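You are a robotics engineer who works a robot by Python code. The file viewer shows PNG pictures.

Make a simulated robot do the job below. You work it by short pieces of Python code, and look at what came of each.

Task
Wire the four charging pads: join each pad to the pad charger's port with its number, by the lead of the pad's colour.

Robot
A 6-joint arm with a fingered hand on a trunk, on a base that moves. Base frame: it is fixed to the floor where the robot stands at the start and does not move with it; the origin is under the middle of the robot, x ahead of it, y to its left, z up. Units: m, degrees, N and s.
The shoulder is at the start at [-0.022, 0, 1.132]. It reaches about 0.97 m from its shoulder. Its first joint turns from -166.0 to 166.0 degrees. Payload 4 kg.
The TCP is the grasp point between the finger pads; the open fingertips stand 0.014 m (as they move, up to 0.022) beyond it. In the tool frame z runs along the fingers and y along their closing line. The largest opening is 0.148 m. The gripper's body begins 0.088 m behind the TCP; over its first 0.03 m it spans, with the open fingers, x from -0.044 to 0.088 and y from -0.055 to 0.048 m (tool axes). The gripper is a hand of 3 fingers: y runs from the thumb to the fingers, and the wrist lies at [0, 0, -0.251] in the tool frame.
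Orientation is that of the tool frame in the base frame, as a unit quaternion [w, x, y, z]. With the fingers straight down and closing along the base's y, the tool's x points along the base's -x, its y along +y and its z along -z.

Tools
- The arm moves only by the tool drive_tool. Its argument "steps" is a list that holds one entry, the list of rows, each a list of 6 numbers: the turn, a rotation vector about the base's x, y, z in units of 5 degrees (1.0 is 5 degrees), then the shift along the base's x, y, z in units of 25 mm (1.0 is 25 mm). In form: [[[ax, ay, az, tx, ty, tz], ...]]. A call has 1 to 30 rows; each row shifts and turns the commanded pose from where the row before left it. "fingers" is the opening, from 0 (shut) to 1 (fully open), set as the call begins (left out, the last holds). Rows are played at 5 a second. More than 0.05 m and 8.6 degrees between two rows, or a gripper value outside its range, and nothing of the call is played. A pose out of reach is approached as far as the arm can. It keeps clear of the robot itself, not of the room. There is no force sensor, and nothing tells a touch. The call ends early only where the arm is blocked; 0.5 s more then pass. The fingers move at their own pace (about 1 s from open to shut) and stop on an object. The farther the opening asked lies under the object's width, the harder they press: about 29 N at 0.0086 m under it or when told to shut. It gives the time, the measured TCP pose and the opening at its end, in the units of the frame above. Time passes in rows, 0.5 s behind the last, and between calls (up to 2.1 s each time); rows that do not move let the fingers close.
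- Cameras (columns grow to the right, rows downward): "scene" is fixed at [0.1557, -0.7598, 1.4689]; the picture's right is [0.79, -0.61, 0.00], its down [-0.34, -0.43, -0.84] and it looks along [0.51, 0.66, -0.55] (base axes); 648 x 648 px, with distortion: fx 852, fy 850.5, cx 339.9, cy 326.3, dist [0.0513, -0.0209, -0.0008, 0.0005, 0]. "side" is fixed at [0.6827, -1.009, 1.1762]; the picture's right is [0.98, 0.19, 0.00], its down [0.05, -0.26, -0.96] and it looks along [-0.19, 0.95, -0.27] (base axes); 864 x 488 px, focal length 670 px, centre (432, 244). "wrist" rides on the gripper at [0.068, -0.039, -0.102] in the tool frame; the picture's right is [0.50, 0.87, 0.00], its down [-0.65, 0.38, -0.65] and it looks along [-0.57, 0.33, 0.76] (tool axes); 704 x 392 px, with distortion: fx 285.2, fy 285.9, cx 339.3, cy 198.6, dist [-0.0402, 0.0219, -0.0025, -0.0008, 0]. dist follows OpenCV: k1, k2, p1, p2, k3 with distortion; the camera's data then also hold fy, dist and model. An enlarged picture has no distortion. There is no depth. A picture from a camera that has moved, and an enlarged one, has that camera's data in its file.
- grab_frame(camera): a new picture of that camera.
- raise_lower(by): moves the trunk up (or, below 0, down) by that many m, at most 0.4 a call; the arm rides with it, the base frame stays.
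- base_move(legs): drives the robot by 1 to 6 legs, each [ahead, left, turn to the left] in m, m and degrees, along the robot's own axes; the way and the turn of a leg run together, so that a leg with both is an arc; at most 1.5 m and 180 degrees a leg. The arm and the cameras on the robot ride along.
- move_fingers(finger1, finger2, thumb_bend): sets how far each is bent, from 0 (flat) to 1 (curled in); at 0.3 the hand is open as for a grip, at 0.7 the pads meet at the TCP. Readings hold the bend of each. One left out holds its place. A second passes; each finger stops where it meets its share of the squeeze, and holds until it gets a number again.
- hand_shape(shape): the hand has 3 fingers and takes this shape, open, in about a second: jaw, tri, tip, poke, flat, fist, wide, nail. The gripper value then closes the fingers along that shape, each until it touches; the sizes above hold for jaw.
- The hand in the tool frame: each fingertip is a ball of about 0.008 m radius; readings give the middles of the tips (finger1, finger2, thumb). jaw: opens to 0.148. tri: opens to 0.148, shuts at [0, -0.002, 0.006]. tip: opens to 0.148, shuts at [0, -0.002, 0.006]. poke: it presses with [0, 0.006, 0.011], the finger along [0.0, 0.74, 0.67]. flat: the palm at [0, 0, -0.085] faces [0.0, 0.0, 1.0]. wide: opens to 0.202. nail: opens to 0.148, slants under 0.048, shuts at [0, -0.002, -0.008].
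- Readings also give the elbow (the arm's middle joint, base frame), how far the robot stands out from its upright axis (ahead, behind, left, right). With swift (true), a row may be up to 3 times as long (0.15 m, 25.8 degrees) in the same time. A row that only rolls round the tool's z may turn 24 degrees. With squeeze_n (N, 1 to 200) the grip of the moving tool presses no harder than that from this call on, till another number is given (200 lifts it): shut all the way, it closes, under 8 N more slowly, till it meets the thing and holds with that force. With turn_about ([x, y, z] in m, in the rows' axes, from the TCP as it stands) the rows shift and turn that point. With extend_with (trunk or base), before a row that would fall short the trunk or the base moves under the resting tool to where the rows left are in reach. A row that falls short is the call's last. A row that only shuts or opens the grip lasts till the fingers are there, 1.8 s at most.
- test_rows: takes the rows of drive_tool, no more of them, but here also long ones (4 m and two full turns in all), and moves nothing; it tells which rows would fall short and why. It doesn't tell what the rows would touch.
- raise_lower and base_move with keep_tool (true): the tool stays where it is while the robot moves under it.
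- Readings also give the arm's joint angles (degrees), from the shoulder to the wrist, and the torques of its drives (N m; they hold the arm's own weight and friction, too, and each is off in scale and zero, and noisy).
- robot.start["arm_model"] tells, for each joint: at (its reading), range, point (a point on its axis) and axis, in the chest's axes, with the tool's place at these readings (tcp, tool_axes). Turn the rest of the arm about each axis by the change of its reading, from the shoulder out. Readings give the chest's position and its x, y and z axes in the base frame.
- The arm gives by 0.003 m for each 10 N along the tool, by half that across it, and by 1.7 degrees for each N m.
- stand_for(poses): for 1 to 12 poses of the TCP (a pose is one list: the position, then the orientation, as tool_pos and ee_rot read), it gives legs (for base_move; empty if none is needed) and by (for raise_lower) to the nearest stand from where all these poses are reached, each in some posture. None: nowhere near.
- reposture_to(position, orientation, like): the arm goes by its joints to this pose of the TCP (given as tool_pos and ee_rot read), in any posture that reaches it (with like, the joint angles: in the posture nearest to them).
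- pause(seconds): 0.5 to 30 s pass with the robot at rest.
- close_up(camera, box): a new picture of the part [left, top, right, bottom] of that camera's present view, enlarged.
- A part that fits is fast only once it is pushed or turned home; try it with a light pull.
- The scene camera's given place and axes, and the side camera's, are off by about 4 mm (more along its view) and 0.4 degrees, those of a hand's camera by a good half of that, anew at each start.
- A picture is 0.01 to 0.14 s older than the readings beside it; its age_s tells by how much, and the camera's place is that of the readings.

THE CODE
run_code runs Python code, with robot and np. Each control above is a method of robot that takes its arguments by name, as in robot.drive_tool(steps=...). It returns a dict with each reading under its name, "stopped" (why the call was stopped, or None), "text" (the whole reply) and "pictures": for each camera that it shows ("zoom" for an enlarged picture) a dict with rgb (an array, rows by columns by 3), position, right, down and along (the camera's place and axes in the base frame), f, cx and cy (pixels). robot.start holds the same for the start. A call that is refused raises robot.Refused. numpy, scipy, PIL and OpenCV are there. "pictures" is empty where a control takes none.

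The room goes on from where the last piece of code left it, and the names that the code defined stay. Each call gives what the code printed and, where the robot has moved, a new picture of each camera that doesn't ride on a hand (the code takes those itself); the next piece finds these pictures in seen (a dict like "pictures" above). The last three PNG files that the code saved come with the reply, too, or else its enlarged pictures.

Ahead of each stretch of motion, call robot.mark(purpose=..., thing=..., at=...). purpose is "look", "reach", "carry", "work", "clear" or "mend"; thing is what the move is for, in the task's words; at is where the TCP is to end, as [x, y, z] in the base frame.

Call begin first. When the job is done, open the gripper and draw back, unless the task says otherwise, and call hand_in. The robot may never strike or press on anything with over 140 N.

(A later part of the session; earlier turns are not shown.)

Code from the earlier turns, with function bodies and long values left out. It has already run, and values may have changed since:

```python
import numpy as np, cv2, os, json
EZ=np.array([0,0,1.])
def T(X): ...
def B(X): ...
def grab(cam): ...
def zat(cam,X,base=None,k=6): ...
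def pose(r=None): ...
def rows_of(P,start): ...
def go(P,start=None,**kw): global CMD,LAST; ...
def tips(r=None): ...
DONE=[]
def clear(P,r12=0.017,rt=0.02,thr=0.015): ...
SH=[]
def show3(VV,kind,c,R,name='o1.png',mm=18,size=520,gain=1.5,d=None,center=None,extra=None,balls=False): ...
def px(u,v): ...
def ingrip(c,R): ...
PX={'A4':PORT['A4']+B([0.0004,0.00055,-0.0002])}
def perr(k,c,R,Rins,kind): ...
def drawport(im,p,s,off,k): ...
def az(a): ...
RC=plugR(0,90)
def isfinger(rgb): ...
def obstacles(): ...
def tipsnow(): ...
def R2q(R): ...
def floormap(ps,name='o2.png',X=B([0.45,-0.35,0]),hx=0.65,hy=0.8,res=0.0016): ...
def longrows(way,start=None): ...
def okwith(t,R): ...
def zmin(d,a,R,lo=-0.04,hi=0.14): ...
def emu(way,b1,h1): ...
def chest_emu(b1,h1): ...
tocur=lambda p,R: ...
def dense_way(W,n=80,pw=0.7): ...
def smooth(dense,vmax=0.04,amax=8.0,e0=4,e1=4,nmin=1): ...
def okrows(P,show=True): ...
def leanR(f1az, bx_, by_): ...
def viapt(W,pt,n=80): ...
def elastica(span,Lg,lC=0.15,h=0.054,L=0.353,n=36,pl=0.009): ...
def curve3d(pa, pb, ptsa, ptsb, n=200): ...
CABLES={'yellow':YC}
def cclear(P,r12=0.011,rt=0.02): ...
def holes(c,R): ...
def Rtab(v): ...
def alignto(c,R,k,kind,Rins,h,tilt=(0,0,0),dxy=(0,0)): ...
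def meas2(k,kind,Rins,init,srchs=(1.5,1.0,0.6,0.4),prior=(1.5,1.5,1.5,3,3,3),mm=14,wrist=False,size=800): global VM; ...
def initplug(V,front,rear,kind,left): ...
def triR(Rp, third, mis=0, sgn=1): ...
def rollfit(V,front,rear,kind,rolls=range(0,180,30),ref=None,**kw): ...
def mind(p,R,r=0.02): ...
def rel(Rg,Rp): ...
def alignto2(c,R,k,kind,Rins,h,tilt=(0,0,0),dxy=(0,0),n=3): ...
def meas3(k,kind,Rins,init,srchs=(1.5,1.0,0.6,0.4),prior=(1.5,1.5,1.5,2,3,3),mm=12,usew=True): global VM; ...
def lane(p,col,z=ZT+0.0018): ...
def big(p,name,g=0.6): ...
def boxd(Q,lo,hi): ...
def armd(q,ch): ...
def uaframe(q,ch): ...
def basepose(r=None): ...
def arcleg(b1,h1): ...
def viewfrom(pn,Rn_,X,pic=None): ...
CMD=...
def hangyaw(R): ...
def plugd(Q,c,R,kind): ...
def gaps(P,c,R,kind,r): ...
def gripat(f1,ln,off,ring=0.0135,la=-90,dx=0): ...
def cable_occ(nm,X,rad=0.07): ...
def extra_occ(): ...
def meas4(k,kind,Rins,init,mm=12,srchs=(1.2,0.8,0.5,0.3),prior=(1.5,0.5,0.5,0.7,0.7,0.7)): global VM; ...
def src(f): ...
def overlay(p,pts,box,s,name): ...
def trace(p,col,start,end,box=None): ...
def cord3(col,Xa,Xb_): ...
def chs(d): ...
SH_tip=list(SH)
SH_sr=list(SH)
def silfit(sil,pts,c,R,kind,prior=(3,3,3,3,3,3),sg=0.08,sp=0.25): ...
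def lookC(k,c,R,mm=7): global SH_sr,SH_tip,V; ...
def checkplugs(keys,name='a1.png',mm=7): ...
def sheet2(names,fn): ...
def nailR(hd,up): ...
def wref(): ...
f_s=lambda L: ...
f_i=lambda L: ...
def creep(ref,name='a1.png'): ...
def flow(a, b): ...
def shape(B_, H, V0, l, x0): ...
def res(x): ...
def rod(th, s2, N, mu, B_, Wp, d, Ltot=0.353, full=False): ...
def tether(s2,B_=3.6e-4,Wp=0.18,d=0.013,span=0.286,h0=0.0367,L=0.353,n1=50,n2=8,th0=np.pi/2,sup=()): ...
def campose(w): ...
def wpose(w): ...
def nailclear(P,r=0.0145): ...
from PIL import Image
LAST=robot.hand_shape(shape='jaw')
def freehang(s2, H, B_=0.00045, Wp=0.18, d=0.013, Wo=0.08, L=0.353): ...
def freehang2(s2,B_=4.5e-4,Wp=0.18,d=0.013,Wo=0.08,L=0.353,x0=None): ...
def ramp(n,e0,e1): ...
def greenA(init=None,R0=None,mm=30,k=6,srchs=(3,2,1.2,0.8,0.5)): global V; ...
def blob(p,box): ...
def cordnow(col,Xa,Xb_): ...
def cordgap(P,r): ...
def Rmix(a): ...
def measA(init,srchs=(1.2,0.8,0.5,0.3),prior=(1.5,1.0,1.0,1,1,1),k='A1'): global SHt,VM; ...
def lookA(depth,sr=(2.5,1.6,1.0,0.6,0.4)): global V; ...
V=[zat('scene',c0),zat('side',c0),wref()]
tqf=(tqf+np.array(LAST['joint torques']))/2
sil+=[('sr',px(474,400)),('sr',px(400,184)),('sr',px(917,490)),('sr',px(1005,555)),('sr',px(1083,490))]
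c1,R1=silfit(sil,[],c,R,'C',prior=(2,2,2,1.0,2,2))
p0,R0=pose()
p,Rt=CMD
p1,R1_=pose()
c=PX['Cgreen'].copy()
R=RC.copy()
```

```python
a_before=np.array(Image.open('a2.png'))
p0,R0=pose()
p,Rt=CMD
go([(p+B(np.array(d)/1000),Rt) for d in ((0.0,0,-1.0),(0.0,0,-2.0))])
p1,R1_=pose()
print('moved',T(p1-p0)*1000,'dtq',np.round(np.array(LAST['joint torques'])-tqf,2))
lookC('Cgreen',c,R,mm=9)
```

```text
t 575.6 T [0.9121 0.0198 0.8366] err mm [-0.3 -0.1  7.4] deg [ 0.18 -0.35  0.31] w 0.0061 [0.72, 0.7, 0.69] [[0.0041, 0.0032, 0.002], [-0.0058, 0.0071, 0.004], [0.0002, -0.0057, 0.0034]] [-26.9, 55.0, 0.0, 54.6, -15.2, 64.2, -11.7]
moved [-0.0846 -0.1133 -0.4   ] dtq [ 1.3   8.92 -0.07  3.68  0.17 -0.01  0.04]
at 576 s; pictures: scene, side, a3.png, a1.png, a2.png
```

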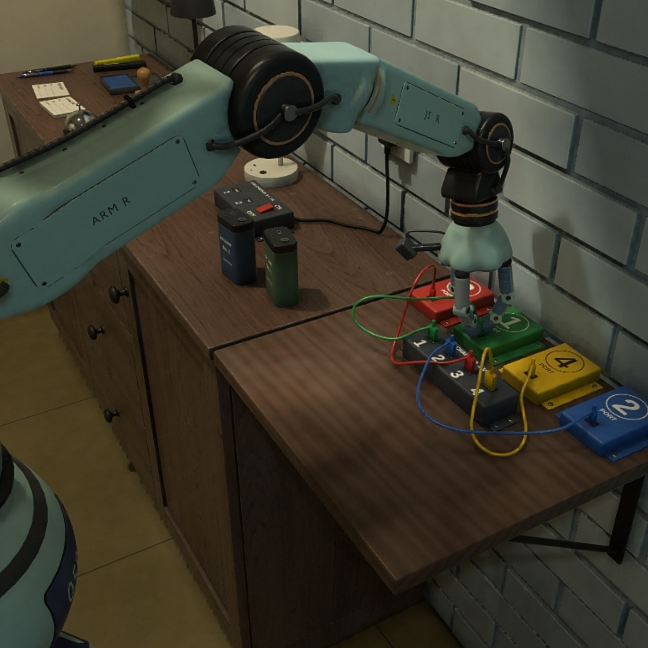

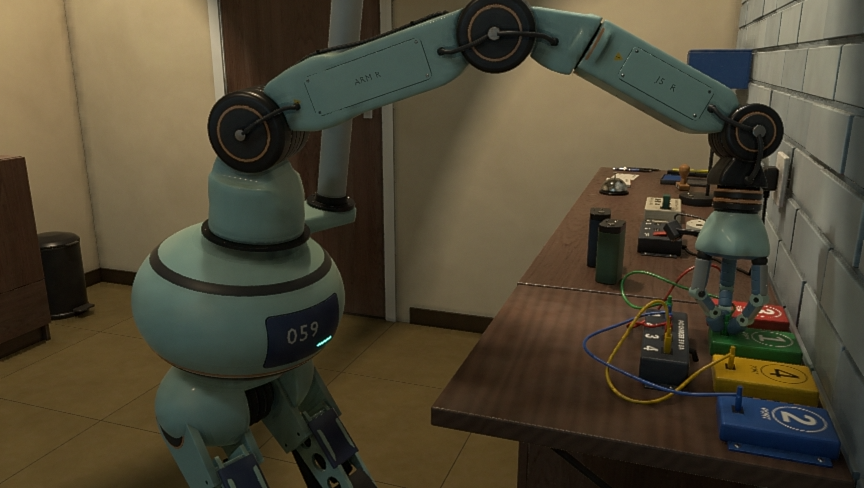

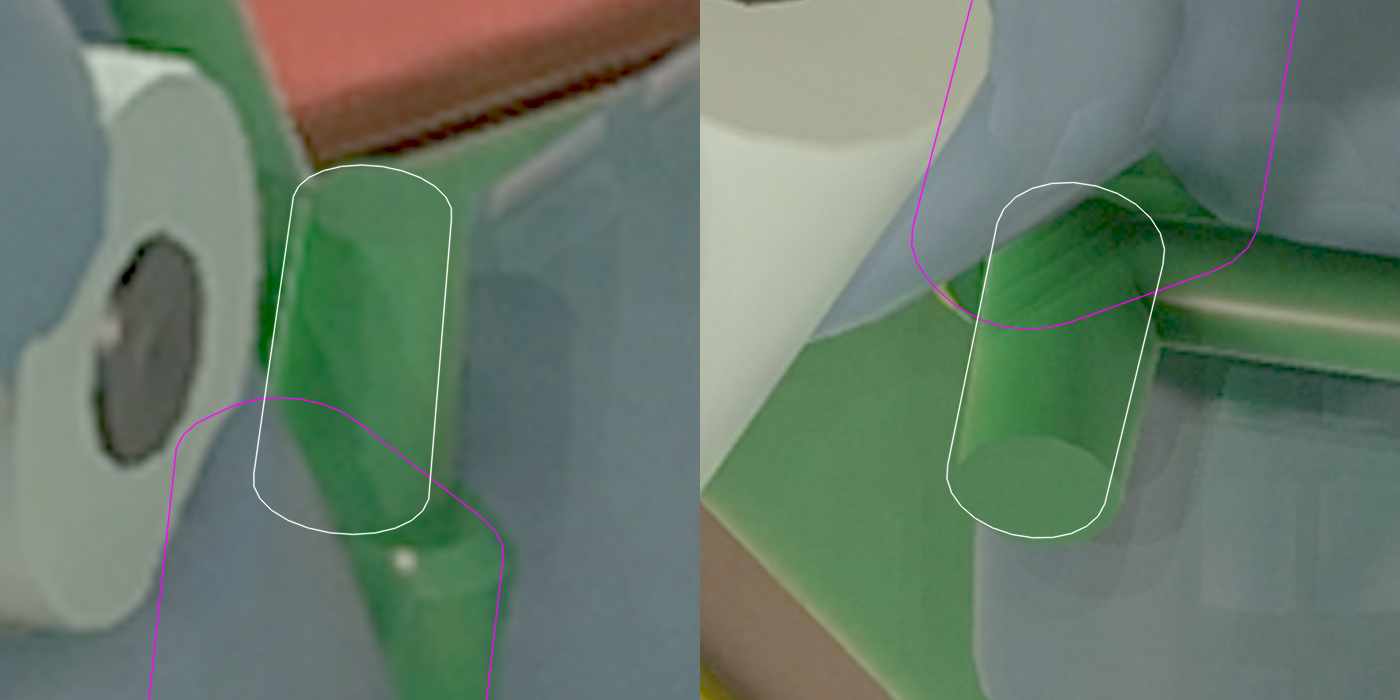

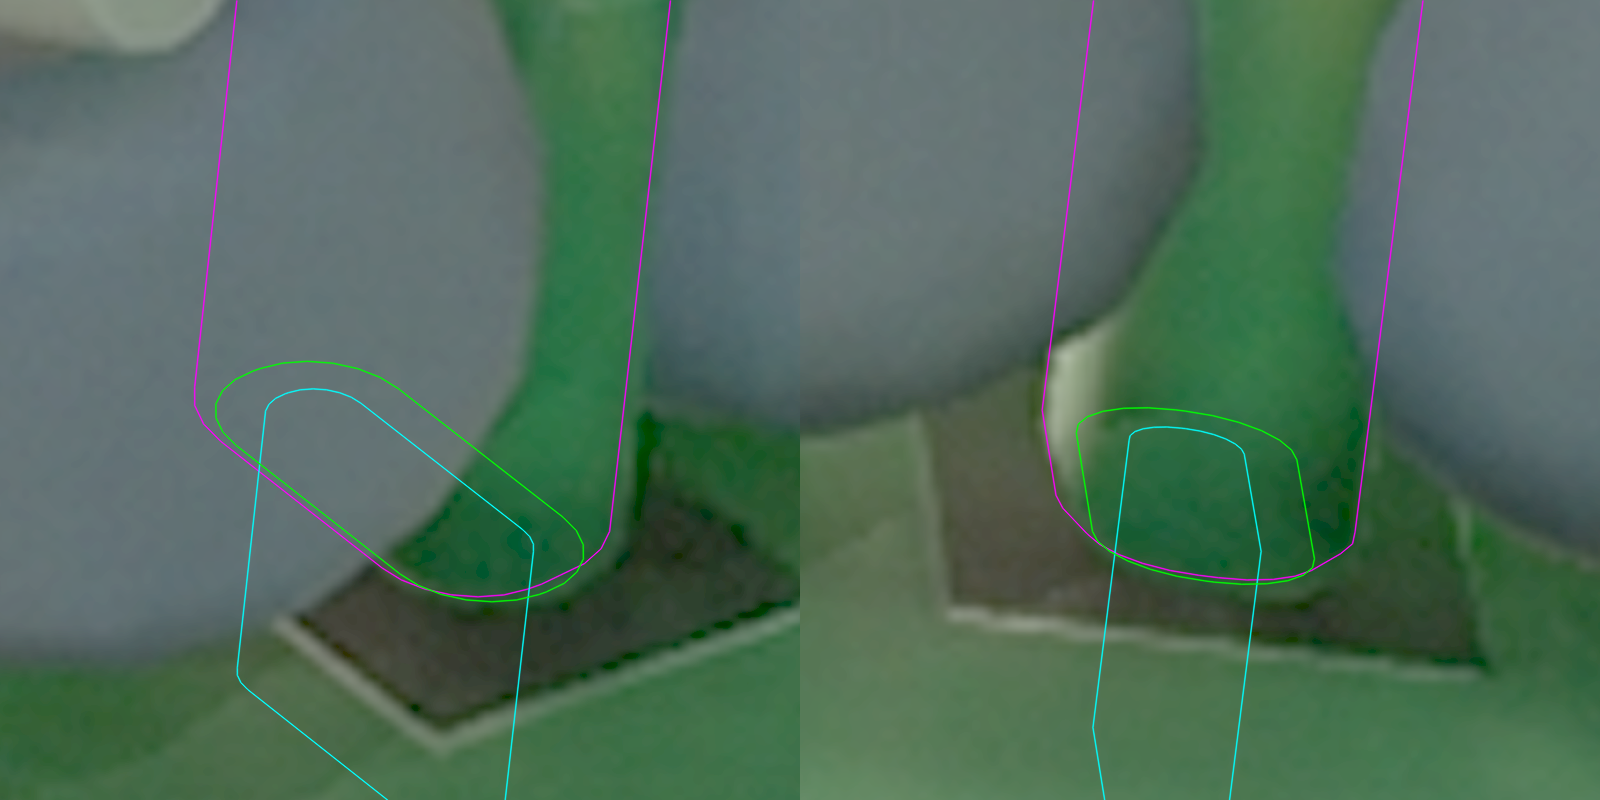

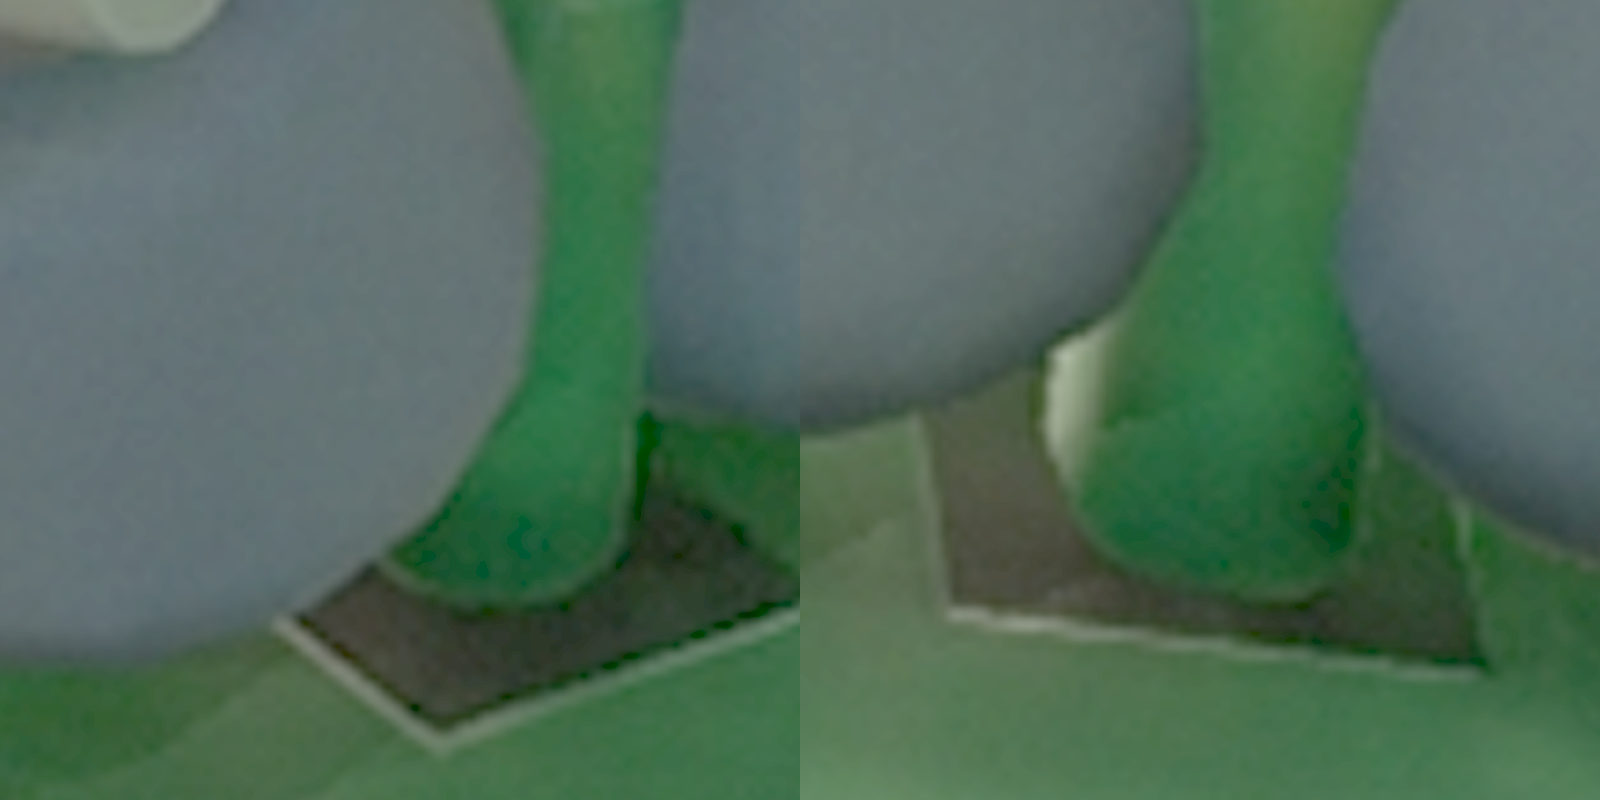

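```python
rows=[[],[]]
for k in ('Cgreen','Cblue','Cyel'):
    VV=[zat('scene',PX[k]+EZ*0.01),zat('side',PX[k]+EZ*0.01)]
    for i in (0,1):
        show3([VV[i]],'C',PX[k],RC,mm=8,size=500,gain=2.4,name='tmp.png',center=PX[k]+EZ*0.001);rows[i].append(np.array(Image.open('tmp.png')))
import os;os.remove('tmp.png')
Image.fromarray(np.concatenate([np.concatenate(r,1) for r in rows],0)).save('a1.png')
print(src(zat));print(src(clear));print(src(cclear));print(src(cordnow));print(src(grab))
a=robot.close_up(camera='scene',box=[340,230,540,400])['pictures']['zoom']['rgb']
b=robot.close_up(camera='side',box=[600,230,800,370])['pictures']['zoom']['rgb']
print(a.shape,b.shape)
g=lambda im:np.clip(im*1.9,0,255).astype(np.uint8)
h=max(a.shape[0],b.shape[0])
Image.fromarray(np.concatenate([np.pad(g(a),((0,h-a.shape[0]),(0,0),(0,0))),np.pad(g(b),((0,h-b.shape[0]),(0,0),(0,0)))],1)).save('a2.png')
w=robot.grab_frame(camera='wrist')['pictures']['wrist']['rgb']
Image.fromarray(cv2.resize(g(w),None,fx=2,fy=2,interpolation=cv2.INTER_CUBIC)).save('a3.png')
```

```text
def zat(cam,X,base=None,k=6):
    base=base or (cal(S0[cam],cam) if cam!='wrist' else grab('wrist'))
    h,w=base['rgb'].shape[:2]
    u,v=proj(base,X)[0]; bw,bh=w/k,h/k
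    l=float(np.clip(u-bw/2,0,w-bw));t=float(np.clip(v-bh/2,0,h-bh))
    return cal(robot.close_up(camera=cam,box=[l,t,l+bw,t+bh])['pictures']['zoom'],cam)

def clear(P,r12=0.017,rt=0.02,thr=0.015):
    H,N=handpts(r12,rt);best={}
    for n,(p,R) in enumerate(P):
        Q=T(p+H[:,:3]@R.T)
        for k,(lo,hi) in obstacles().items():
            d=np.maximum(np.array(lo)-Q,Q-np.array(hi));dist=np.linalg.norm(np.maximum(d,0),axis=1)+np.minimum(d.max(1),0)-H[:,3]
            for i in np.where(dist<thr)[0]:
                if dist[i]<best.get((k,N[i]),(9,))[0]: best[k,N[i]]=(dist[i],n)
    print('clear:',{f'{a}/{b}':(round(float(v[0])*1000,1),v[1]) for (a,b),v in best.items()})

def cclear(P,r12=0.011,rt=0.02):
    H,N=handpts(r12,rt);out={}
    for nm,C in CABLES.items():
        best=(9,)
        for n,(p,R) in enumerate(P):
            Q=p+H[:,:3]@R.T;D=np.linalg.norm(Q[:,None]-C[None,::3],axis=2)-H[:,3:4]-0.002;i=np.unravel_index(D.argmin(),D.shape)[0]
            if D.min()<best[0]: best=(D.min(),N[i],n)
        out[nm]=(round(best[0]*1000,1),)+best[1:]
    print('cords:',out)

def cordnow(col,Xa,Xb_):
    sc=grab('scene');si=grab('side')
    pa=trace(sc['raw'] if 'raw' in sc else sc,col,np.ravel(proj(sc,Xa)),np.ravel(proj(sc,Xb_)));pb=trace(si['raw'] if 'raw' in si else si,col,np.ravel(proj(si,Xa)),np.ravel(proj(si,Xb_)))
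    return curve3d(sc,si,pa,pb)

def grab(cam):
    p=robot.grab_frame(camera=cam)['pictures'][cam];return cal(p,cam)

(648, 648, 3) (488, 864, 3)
at 576 s; pictures: a1.png, a2.png, a3.png
```

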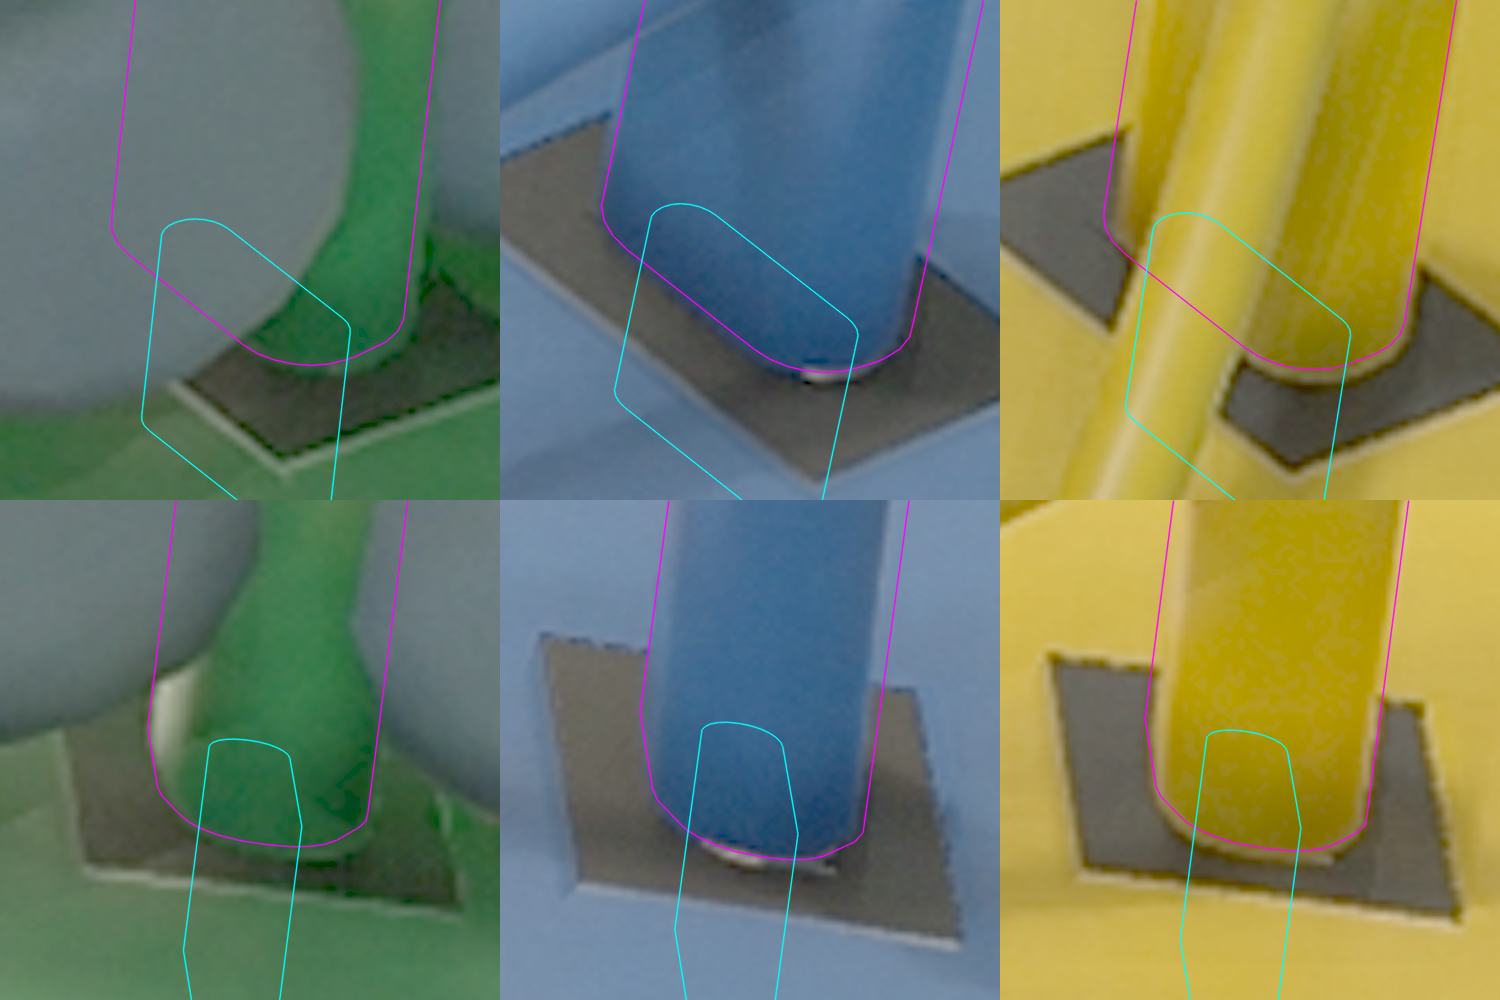

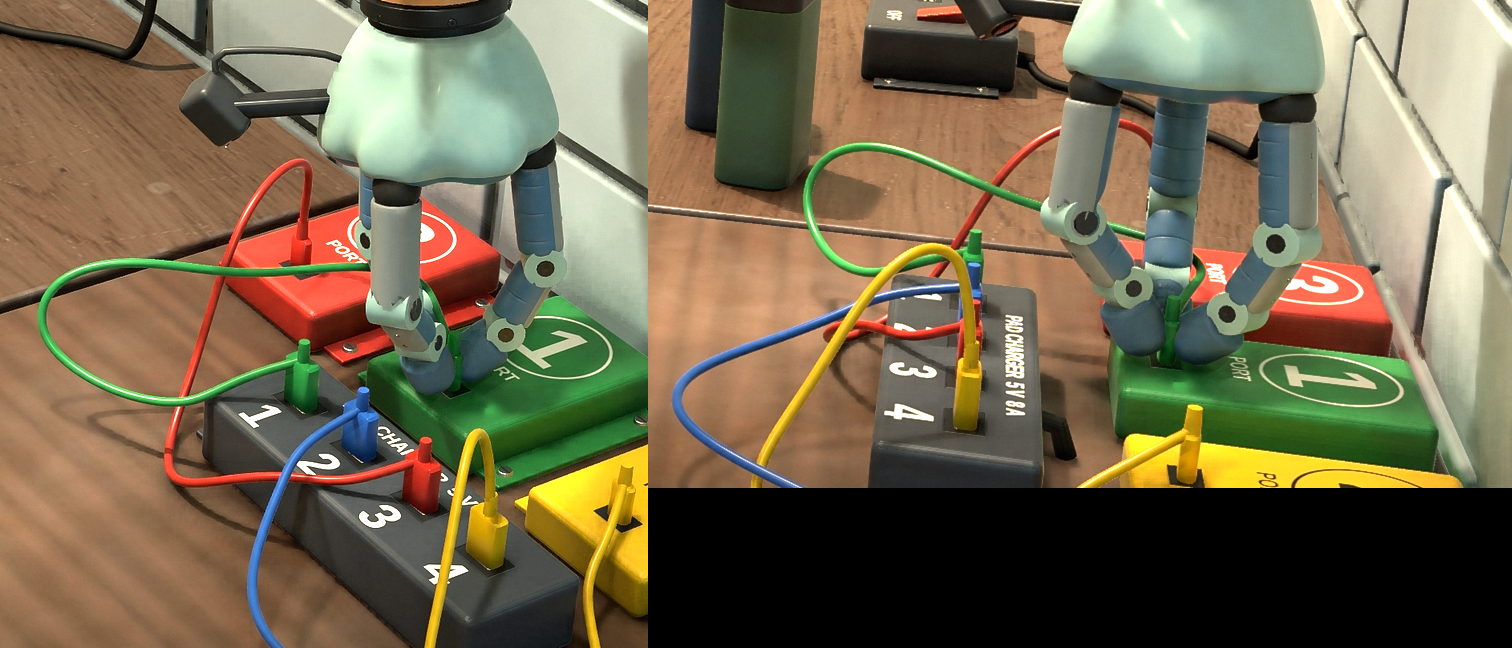

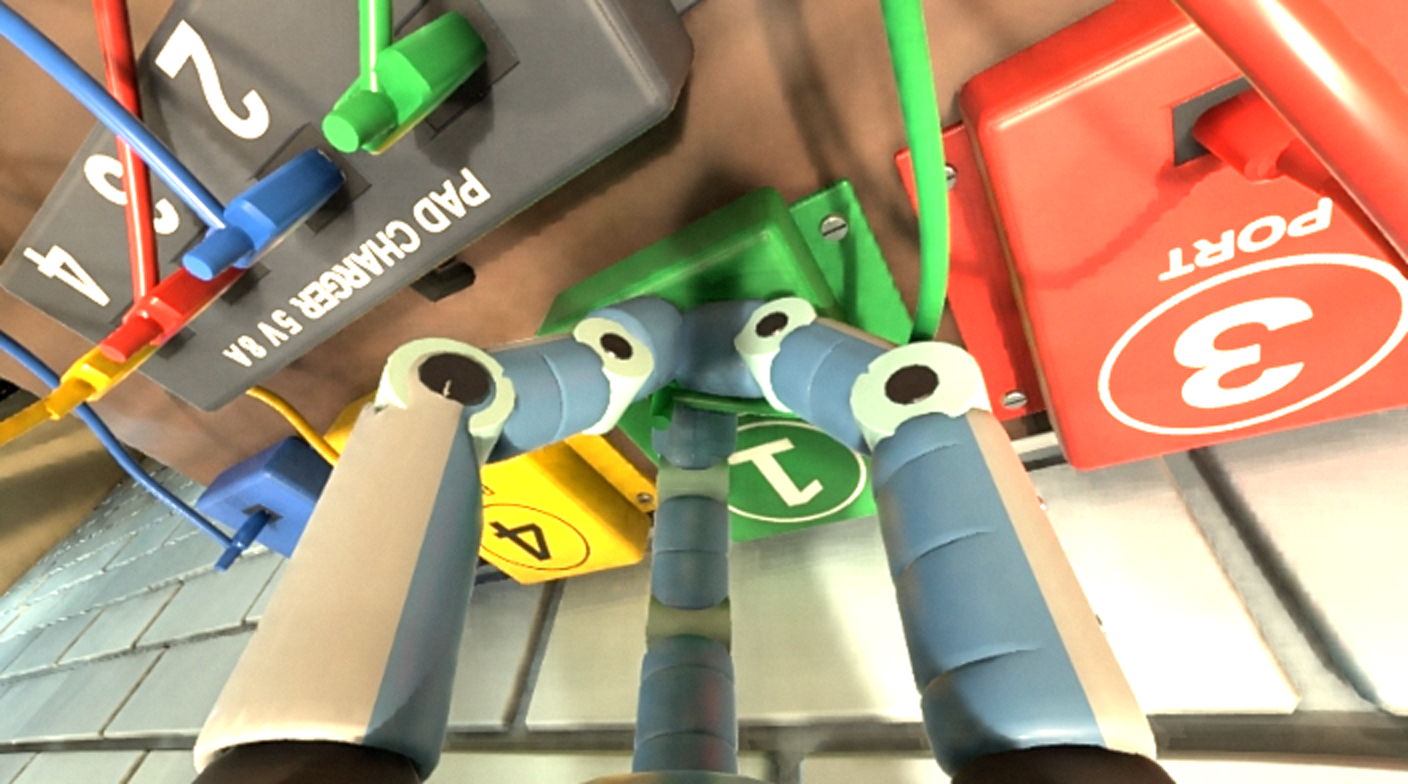

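```python
DONE.append('Cgreen')
p,Rt=CMD
pm,_=pose()
robot.mark(purpose='clear',thing='small plug of the green lead',at=[float(x) for x in p+B(np.array([0,0.002,0.055]))])
go([(p+B(np.array(d)/1000),Rt) for d in ((0.0,0,2.5),(-0.1,0.1,5.2),(-0.2,0.2,7.2))])
print('dtq',np.round(np.array(LAST['joint torques'])-tqf,2))
p,Rt=CMD
go([(p+B(np.array(d)/1000),Rt) for d in ((0,0,0.2),(0,0,1.2),(0,0,3),(0,0,6),(0,0.3,11),(0,0.6,18),(0,1,27),(0,1.5,36),(0,2,43),(0,2,47))],fingers=0.16)
print('dtq',np.round(np.array(LAST['joint torques'])-tqf,2))
def overview(n1='a2.png',n2='a3.png',bs=[330,200,550,400],bd=[590,190,830,380]):
    a=robot.close_up(camera='scene',box=bs)['pictures']['zoom']['rgb']
    b=robot.close_up(camera='side',box=bd)['pictures']['zoom']['rgb']
    g=lambda im:np.clip(im*1.9,0,255).astype(np.uint8)
    h=max(a.shape[0],b.shape[0])
    Image.fromarray(np.concatenate([np.pad(g(a),((0,h-a.shape[0]),(0,0),(0,0))),np.pad(g(b),((0,h-b.shape[0]),(0,0),(0,0)))],1)).save(n1)
    w=robot.grab_frame(camera='wrist')['pictures']['wrist']['rgb']
    Image.fromarray(cv2.resize(np.clip(w*1.3,0,255).astype(np.uint8),None,fx=2,fy=2,interpolation=cv2.INTER_CUBIC)).save(n2)
overview()
checkplugs(['Cgreen','A1'])
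```

```text
t 576.5 T [0.9118 0.0196 0.8373] err mm [-0.4 -0.4  0.9] deg [ 0.13 -0.2   0.3 ] w 0.006 [0.72, 0.7, 0.69] [[0.0041, 0.0032, 0.002], [-0.0063, 0.0081, 0.0048], [0.0002, -0.0057, 0.0034]] [-26.9, 54.8, 0.0, 54.8, -15.1, 64.3, -11.8]
dtq [ 1.19  1.75  0.07  1.15 -0.1   0.44  0.  ]
t 579.6 T [0.912  0.0195 0.8835] err mm [-0.2 -2.6  0.1] deg [ 0.13 -0.2   0.3 ] w 0.0233 [0.64, 0.63, 0.64] [[0.0159, 0.0098, 0.0063], [-0.0184, 0.0096, 0.0059], [-0.0002, -0.02, 0.0057]] [-27.4, 51.4, 0.0, 53.7, -14.6, 68.9, -12.5]
dtq [ 0.08  1.18  0.09 -0.45  0.03  0.15 -0.04]
Cgreen tip minus port mm [ 0.04 -0.41 -7.16] turn off deg [-0.8  0.1  0. ]
A1 tip minus port mm [  0.16  -0.07 -11.91] turn off deg [-0.2 -0.2  1. ]
at 580 s; pictures: scene, side, a2.png, a3.png, a1.png
```

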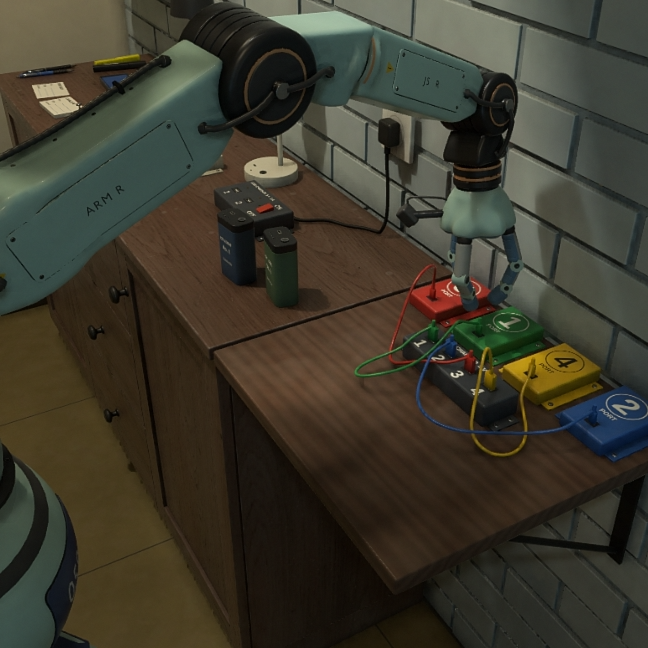

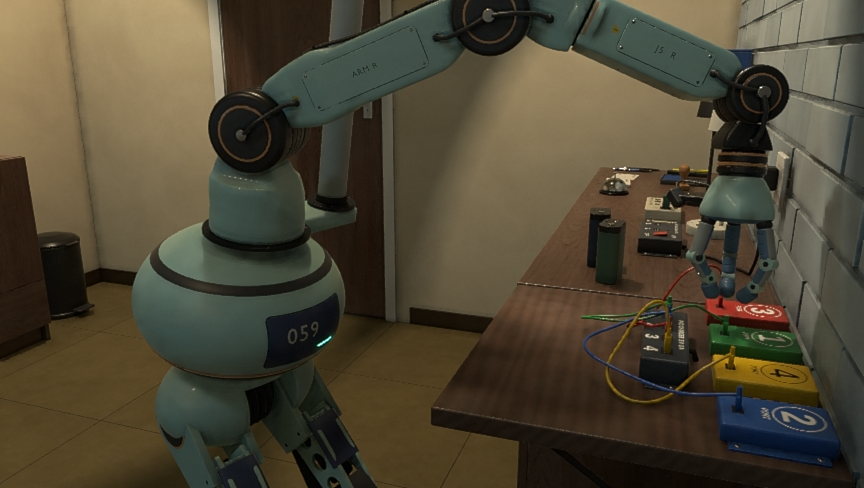

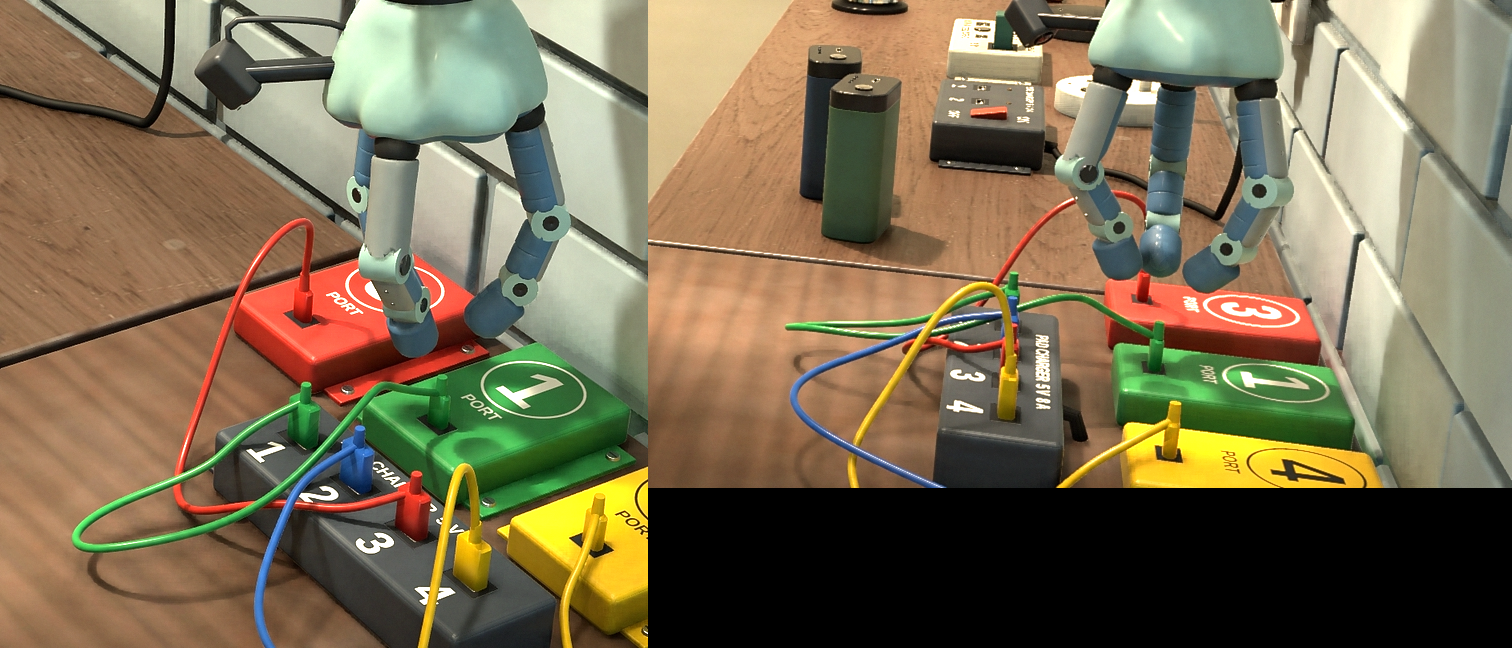

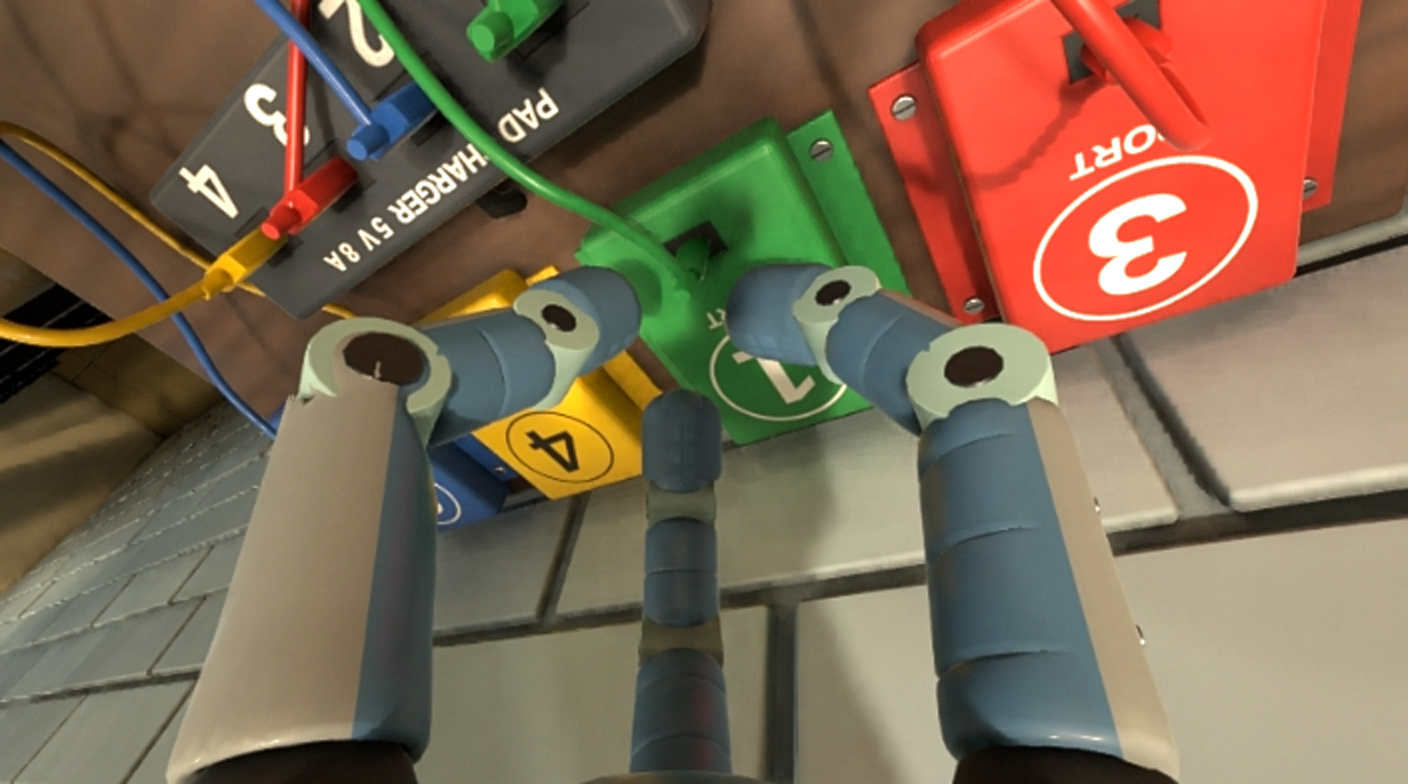

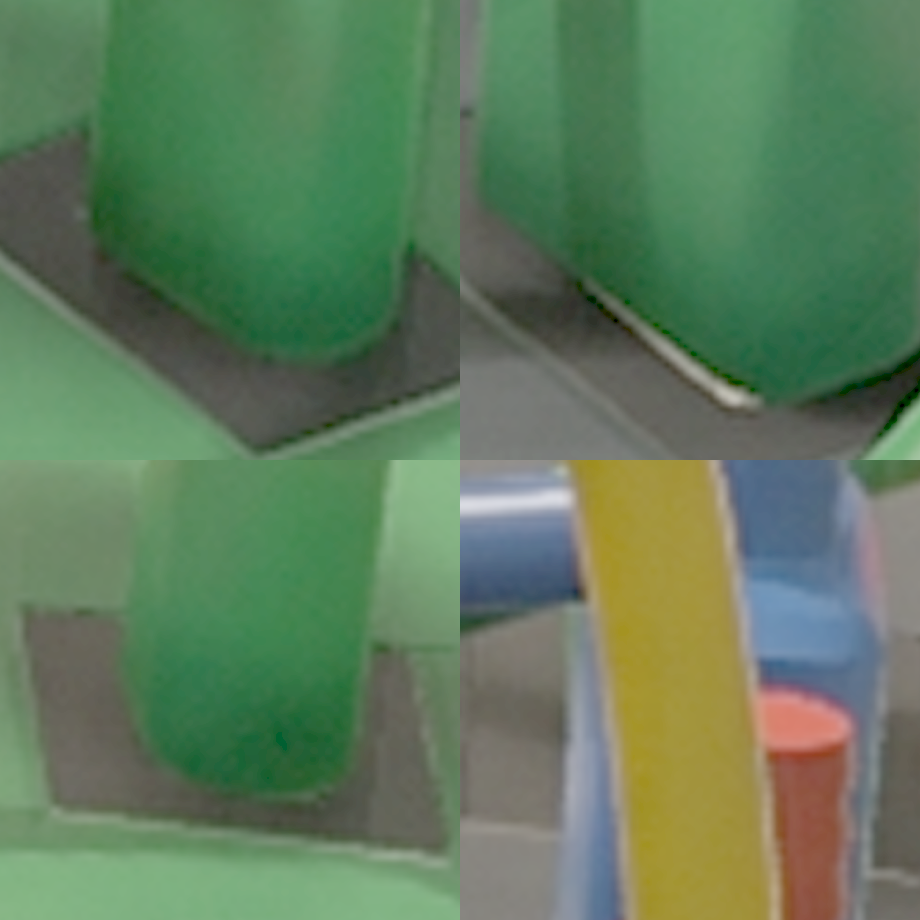

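```python
checkplugs(['A1','A2','A3','A4'],name='a1.png',mm=11)
checkplugs(['Cgreen','Cblue','Cred','Cyel'],name='a2.png',mm=8)
```

```text
A1 tip minus port mm [  0.14  -0.14 -11.9 ] turn off deg [-0.3 -0.1  1. ]
A2 tip minus port mm [ -0.33  -0.57 -11.39] turn off deg [-0.4  0.1  1. ]
A3 tip minus port mm [  0.49   0.3  -11.84] turn off deg [ 0.8 -1.   1. ]
A4 tip minus port mm [ -0.1   -0.2  -11.69] turn off deg [-0.5 -0.   1. ]
Cgreen tip minus port mm [ 0.04 -0.43 -7.15] turn off deg [-0.8  0.1  0.1]
Cblue tip minus port mm [ 0.11  0.16 -7.01] turn off deg [-0.4 -1.3 -3.9]
Cred tip minus port mm [-0.03 -0.71 -7.1 ] turn off deg [-0.5 -0.1  0.3]
Cyel tip minus port mm [-0.01 -0.24 -6.86] turn off deg [ 0.5 -0.  -4.6]
at 580 s; pictures: a1.png, a2.png
```

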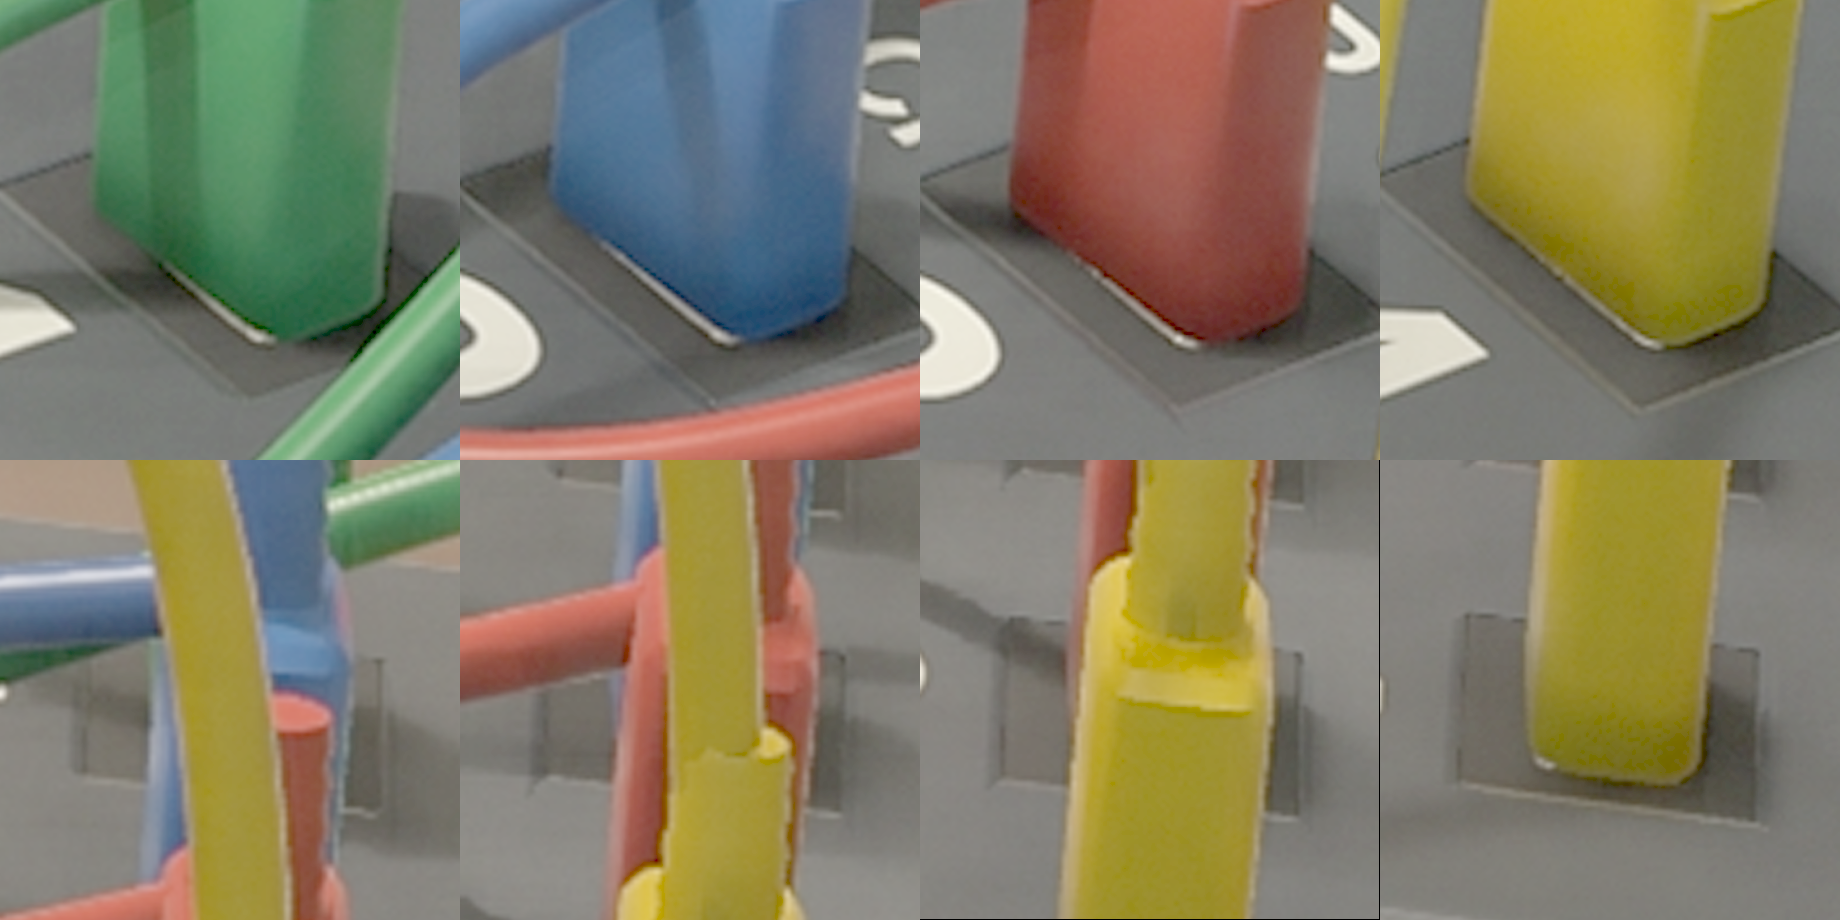

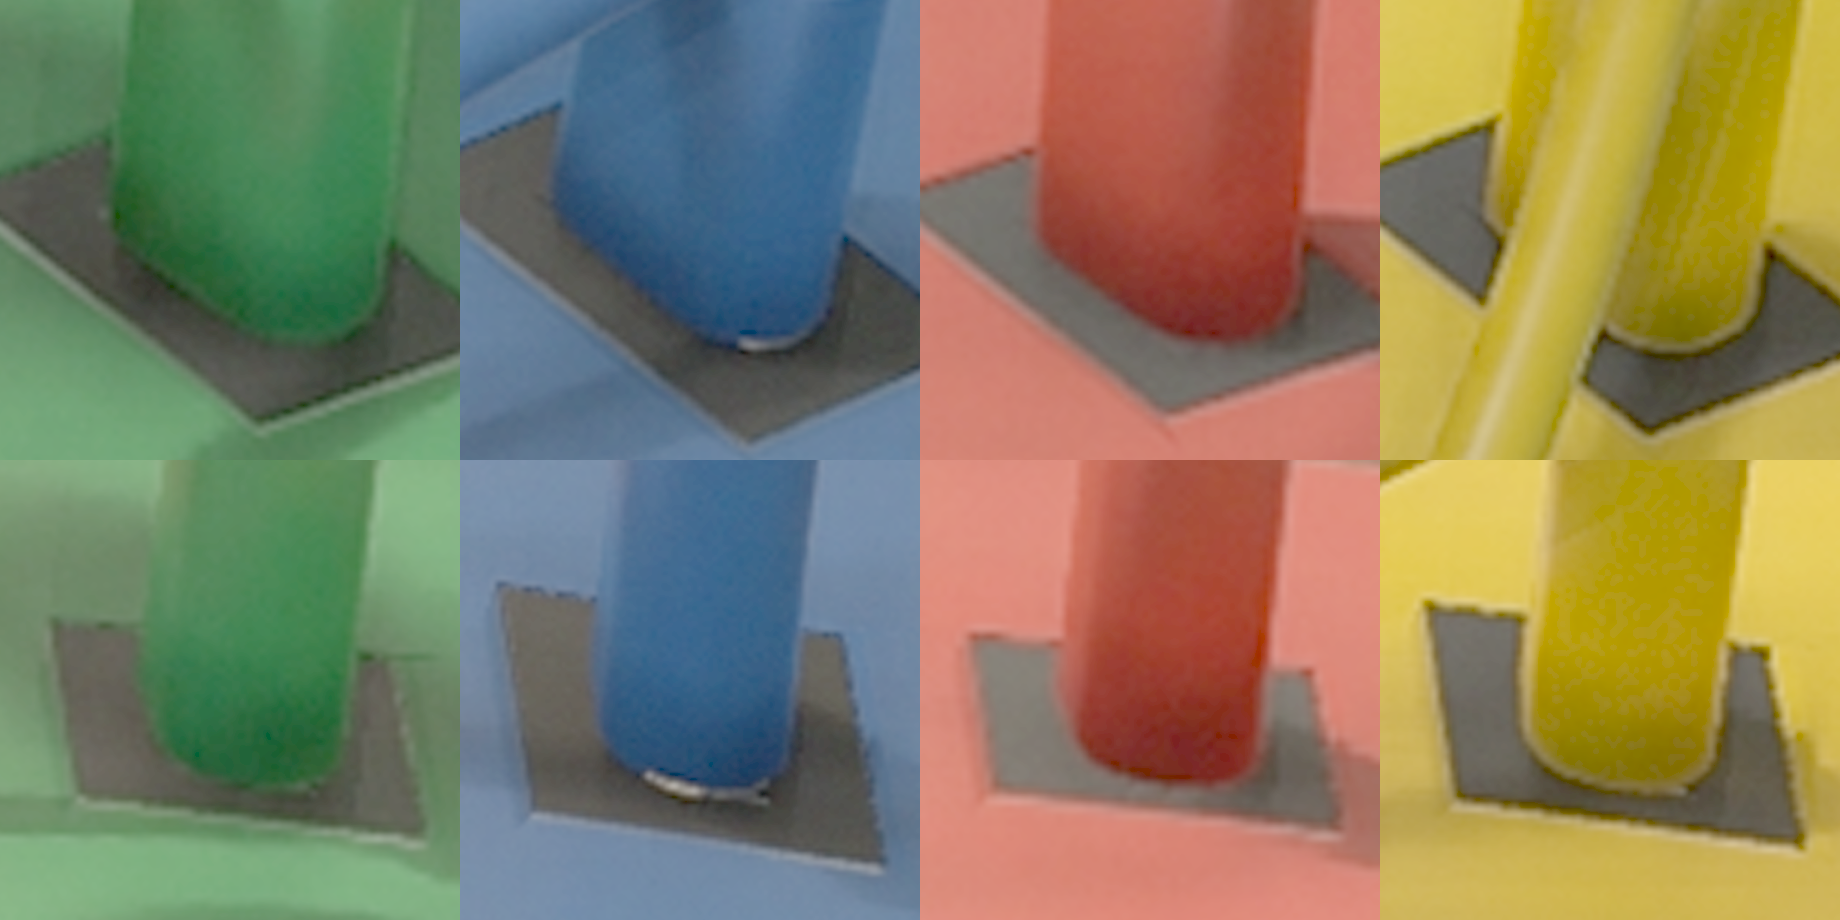

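```python
p,Rt=CMD
print({k:np.round(T(C[C[:,2].argmax()]),3).tolist() for k,C in CABLES.items()})
def bez(a,b,c_,d,n):
    s=np.linspace(0,1,n+1)[1:];s=s*s*(3-2*s)*0.6+0.4*s
    return [(1-t)**3*a+3*(1-t)**2*t*b+3*(1-t)*t*t*c_+t**3*d for t in s]
end=p+B(np.array([-0.19,-0.02,0.15]))
pts=bez(p,p+B(np.array([-0.005,-0.005,0.09])),p+B(np.array([-0.07,-0.01,0.14])),end,12)
PB=[(q,Rt) for q in pts]
print(np.round(T(np.array(pts)),3))
for i in range(6):
    f=min(1,0.16+0.2*(i+1));r=0.008+f*0.075
    print(i,round(f,2),end=' ');cclear([PB[max(i-1,0)]] if i else [CMD],r12=r,rt=r);clear([PB[max(i-1,0)]] if i else [CMD],r12=r,rt=r,thr=0.03)
print(robot.test_rows(steps=[rows_of(PB,CMD)])['text'][:400])
```

```text
{'yellow': [0.824, -0.105, 0.9], 'red': [0.885, 0.104, 0.891], 'blue': [0.835, -0.022, 0.856]}
[[0.911 0.021 0.895]
 [0.908 0.02  0.912]
 [0.903 0.019 0.931]
 [0.893 0.018 0.951]
 [0.879 0.016 0.971]
 [0.86  0.014 0.988]
 [0.838 0.012 1.003]
 [0.812 0.01  1.015]
 [0.786 0.007 1.023]
 [0.76  0.005 1.029]
 [0.738 0.003 1.032]
 [0.722 0.002 1.033]]
0 0.36 cords: {'yellow': (np.float64(96.7), 'thmid', 0), 'red': (np.float64(26.2), 'f1mid', 0), 'blue': (np.float64(47.5), 'thtip', 0)}
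clear: {}
1 0.56 cords: {'yellow': (np.float64(88.8), 'thtip', 0), 'red': (np.float64(22.7), 'f1mid', 0), 'blue': (np.float64(42.2), 'thtip', 0)}
clear: {}
2 0.76 cords: {'yellow': (np.float64(82.5), 'thtip', 0), 'red': (np.float64(17.6), 'f1tip', 0), 'blue': (np.float64(48.8), 'thtip', 0)}
clear: {}
3 0.96 cords: {'yellow': (np.float64(80.6), 'thtip', 0), 'red': (np.float64(17.7), 'f1tip', 0), 'blue': (np.float64(66.2), 'thtip', 0)}
clear: {}
4 1 cords: {'yellow': (np.float64(88.5), 'thtip', 0), 'red': (np.float64(32.0), 'f1tip', 0), 'blue': (np.float64(87.0), 'thtip', 0)}
clear: {}
5 1 cords: {'yellow': (np.float64(101.2), 'thtip', 0), 'red': (np.float64(51.2), 'f1tip', 0), 'blue': (np.float64(108.2), 'thtip', 0)}
clear: {}
every row is in reach
fingertips at the last pose, as now bent (base frame): [[0.719, -0.085, 1.024], [0.73, -0.118, 1.029], [0.696, -0.11, 1.029]]
at 580 s; pictures: scene, side
```

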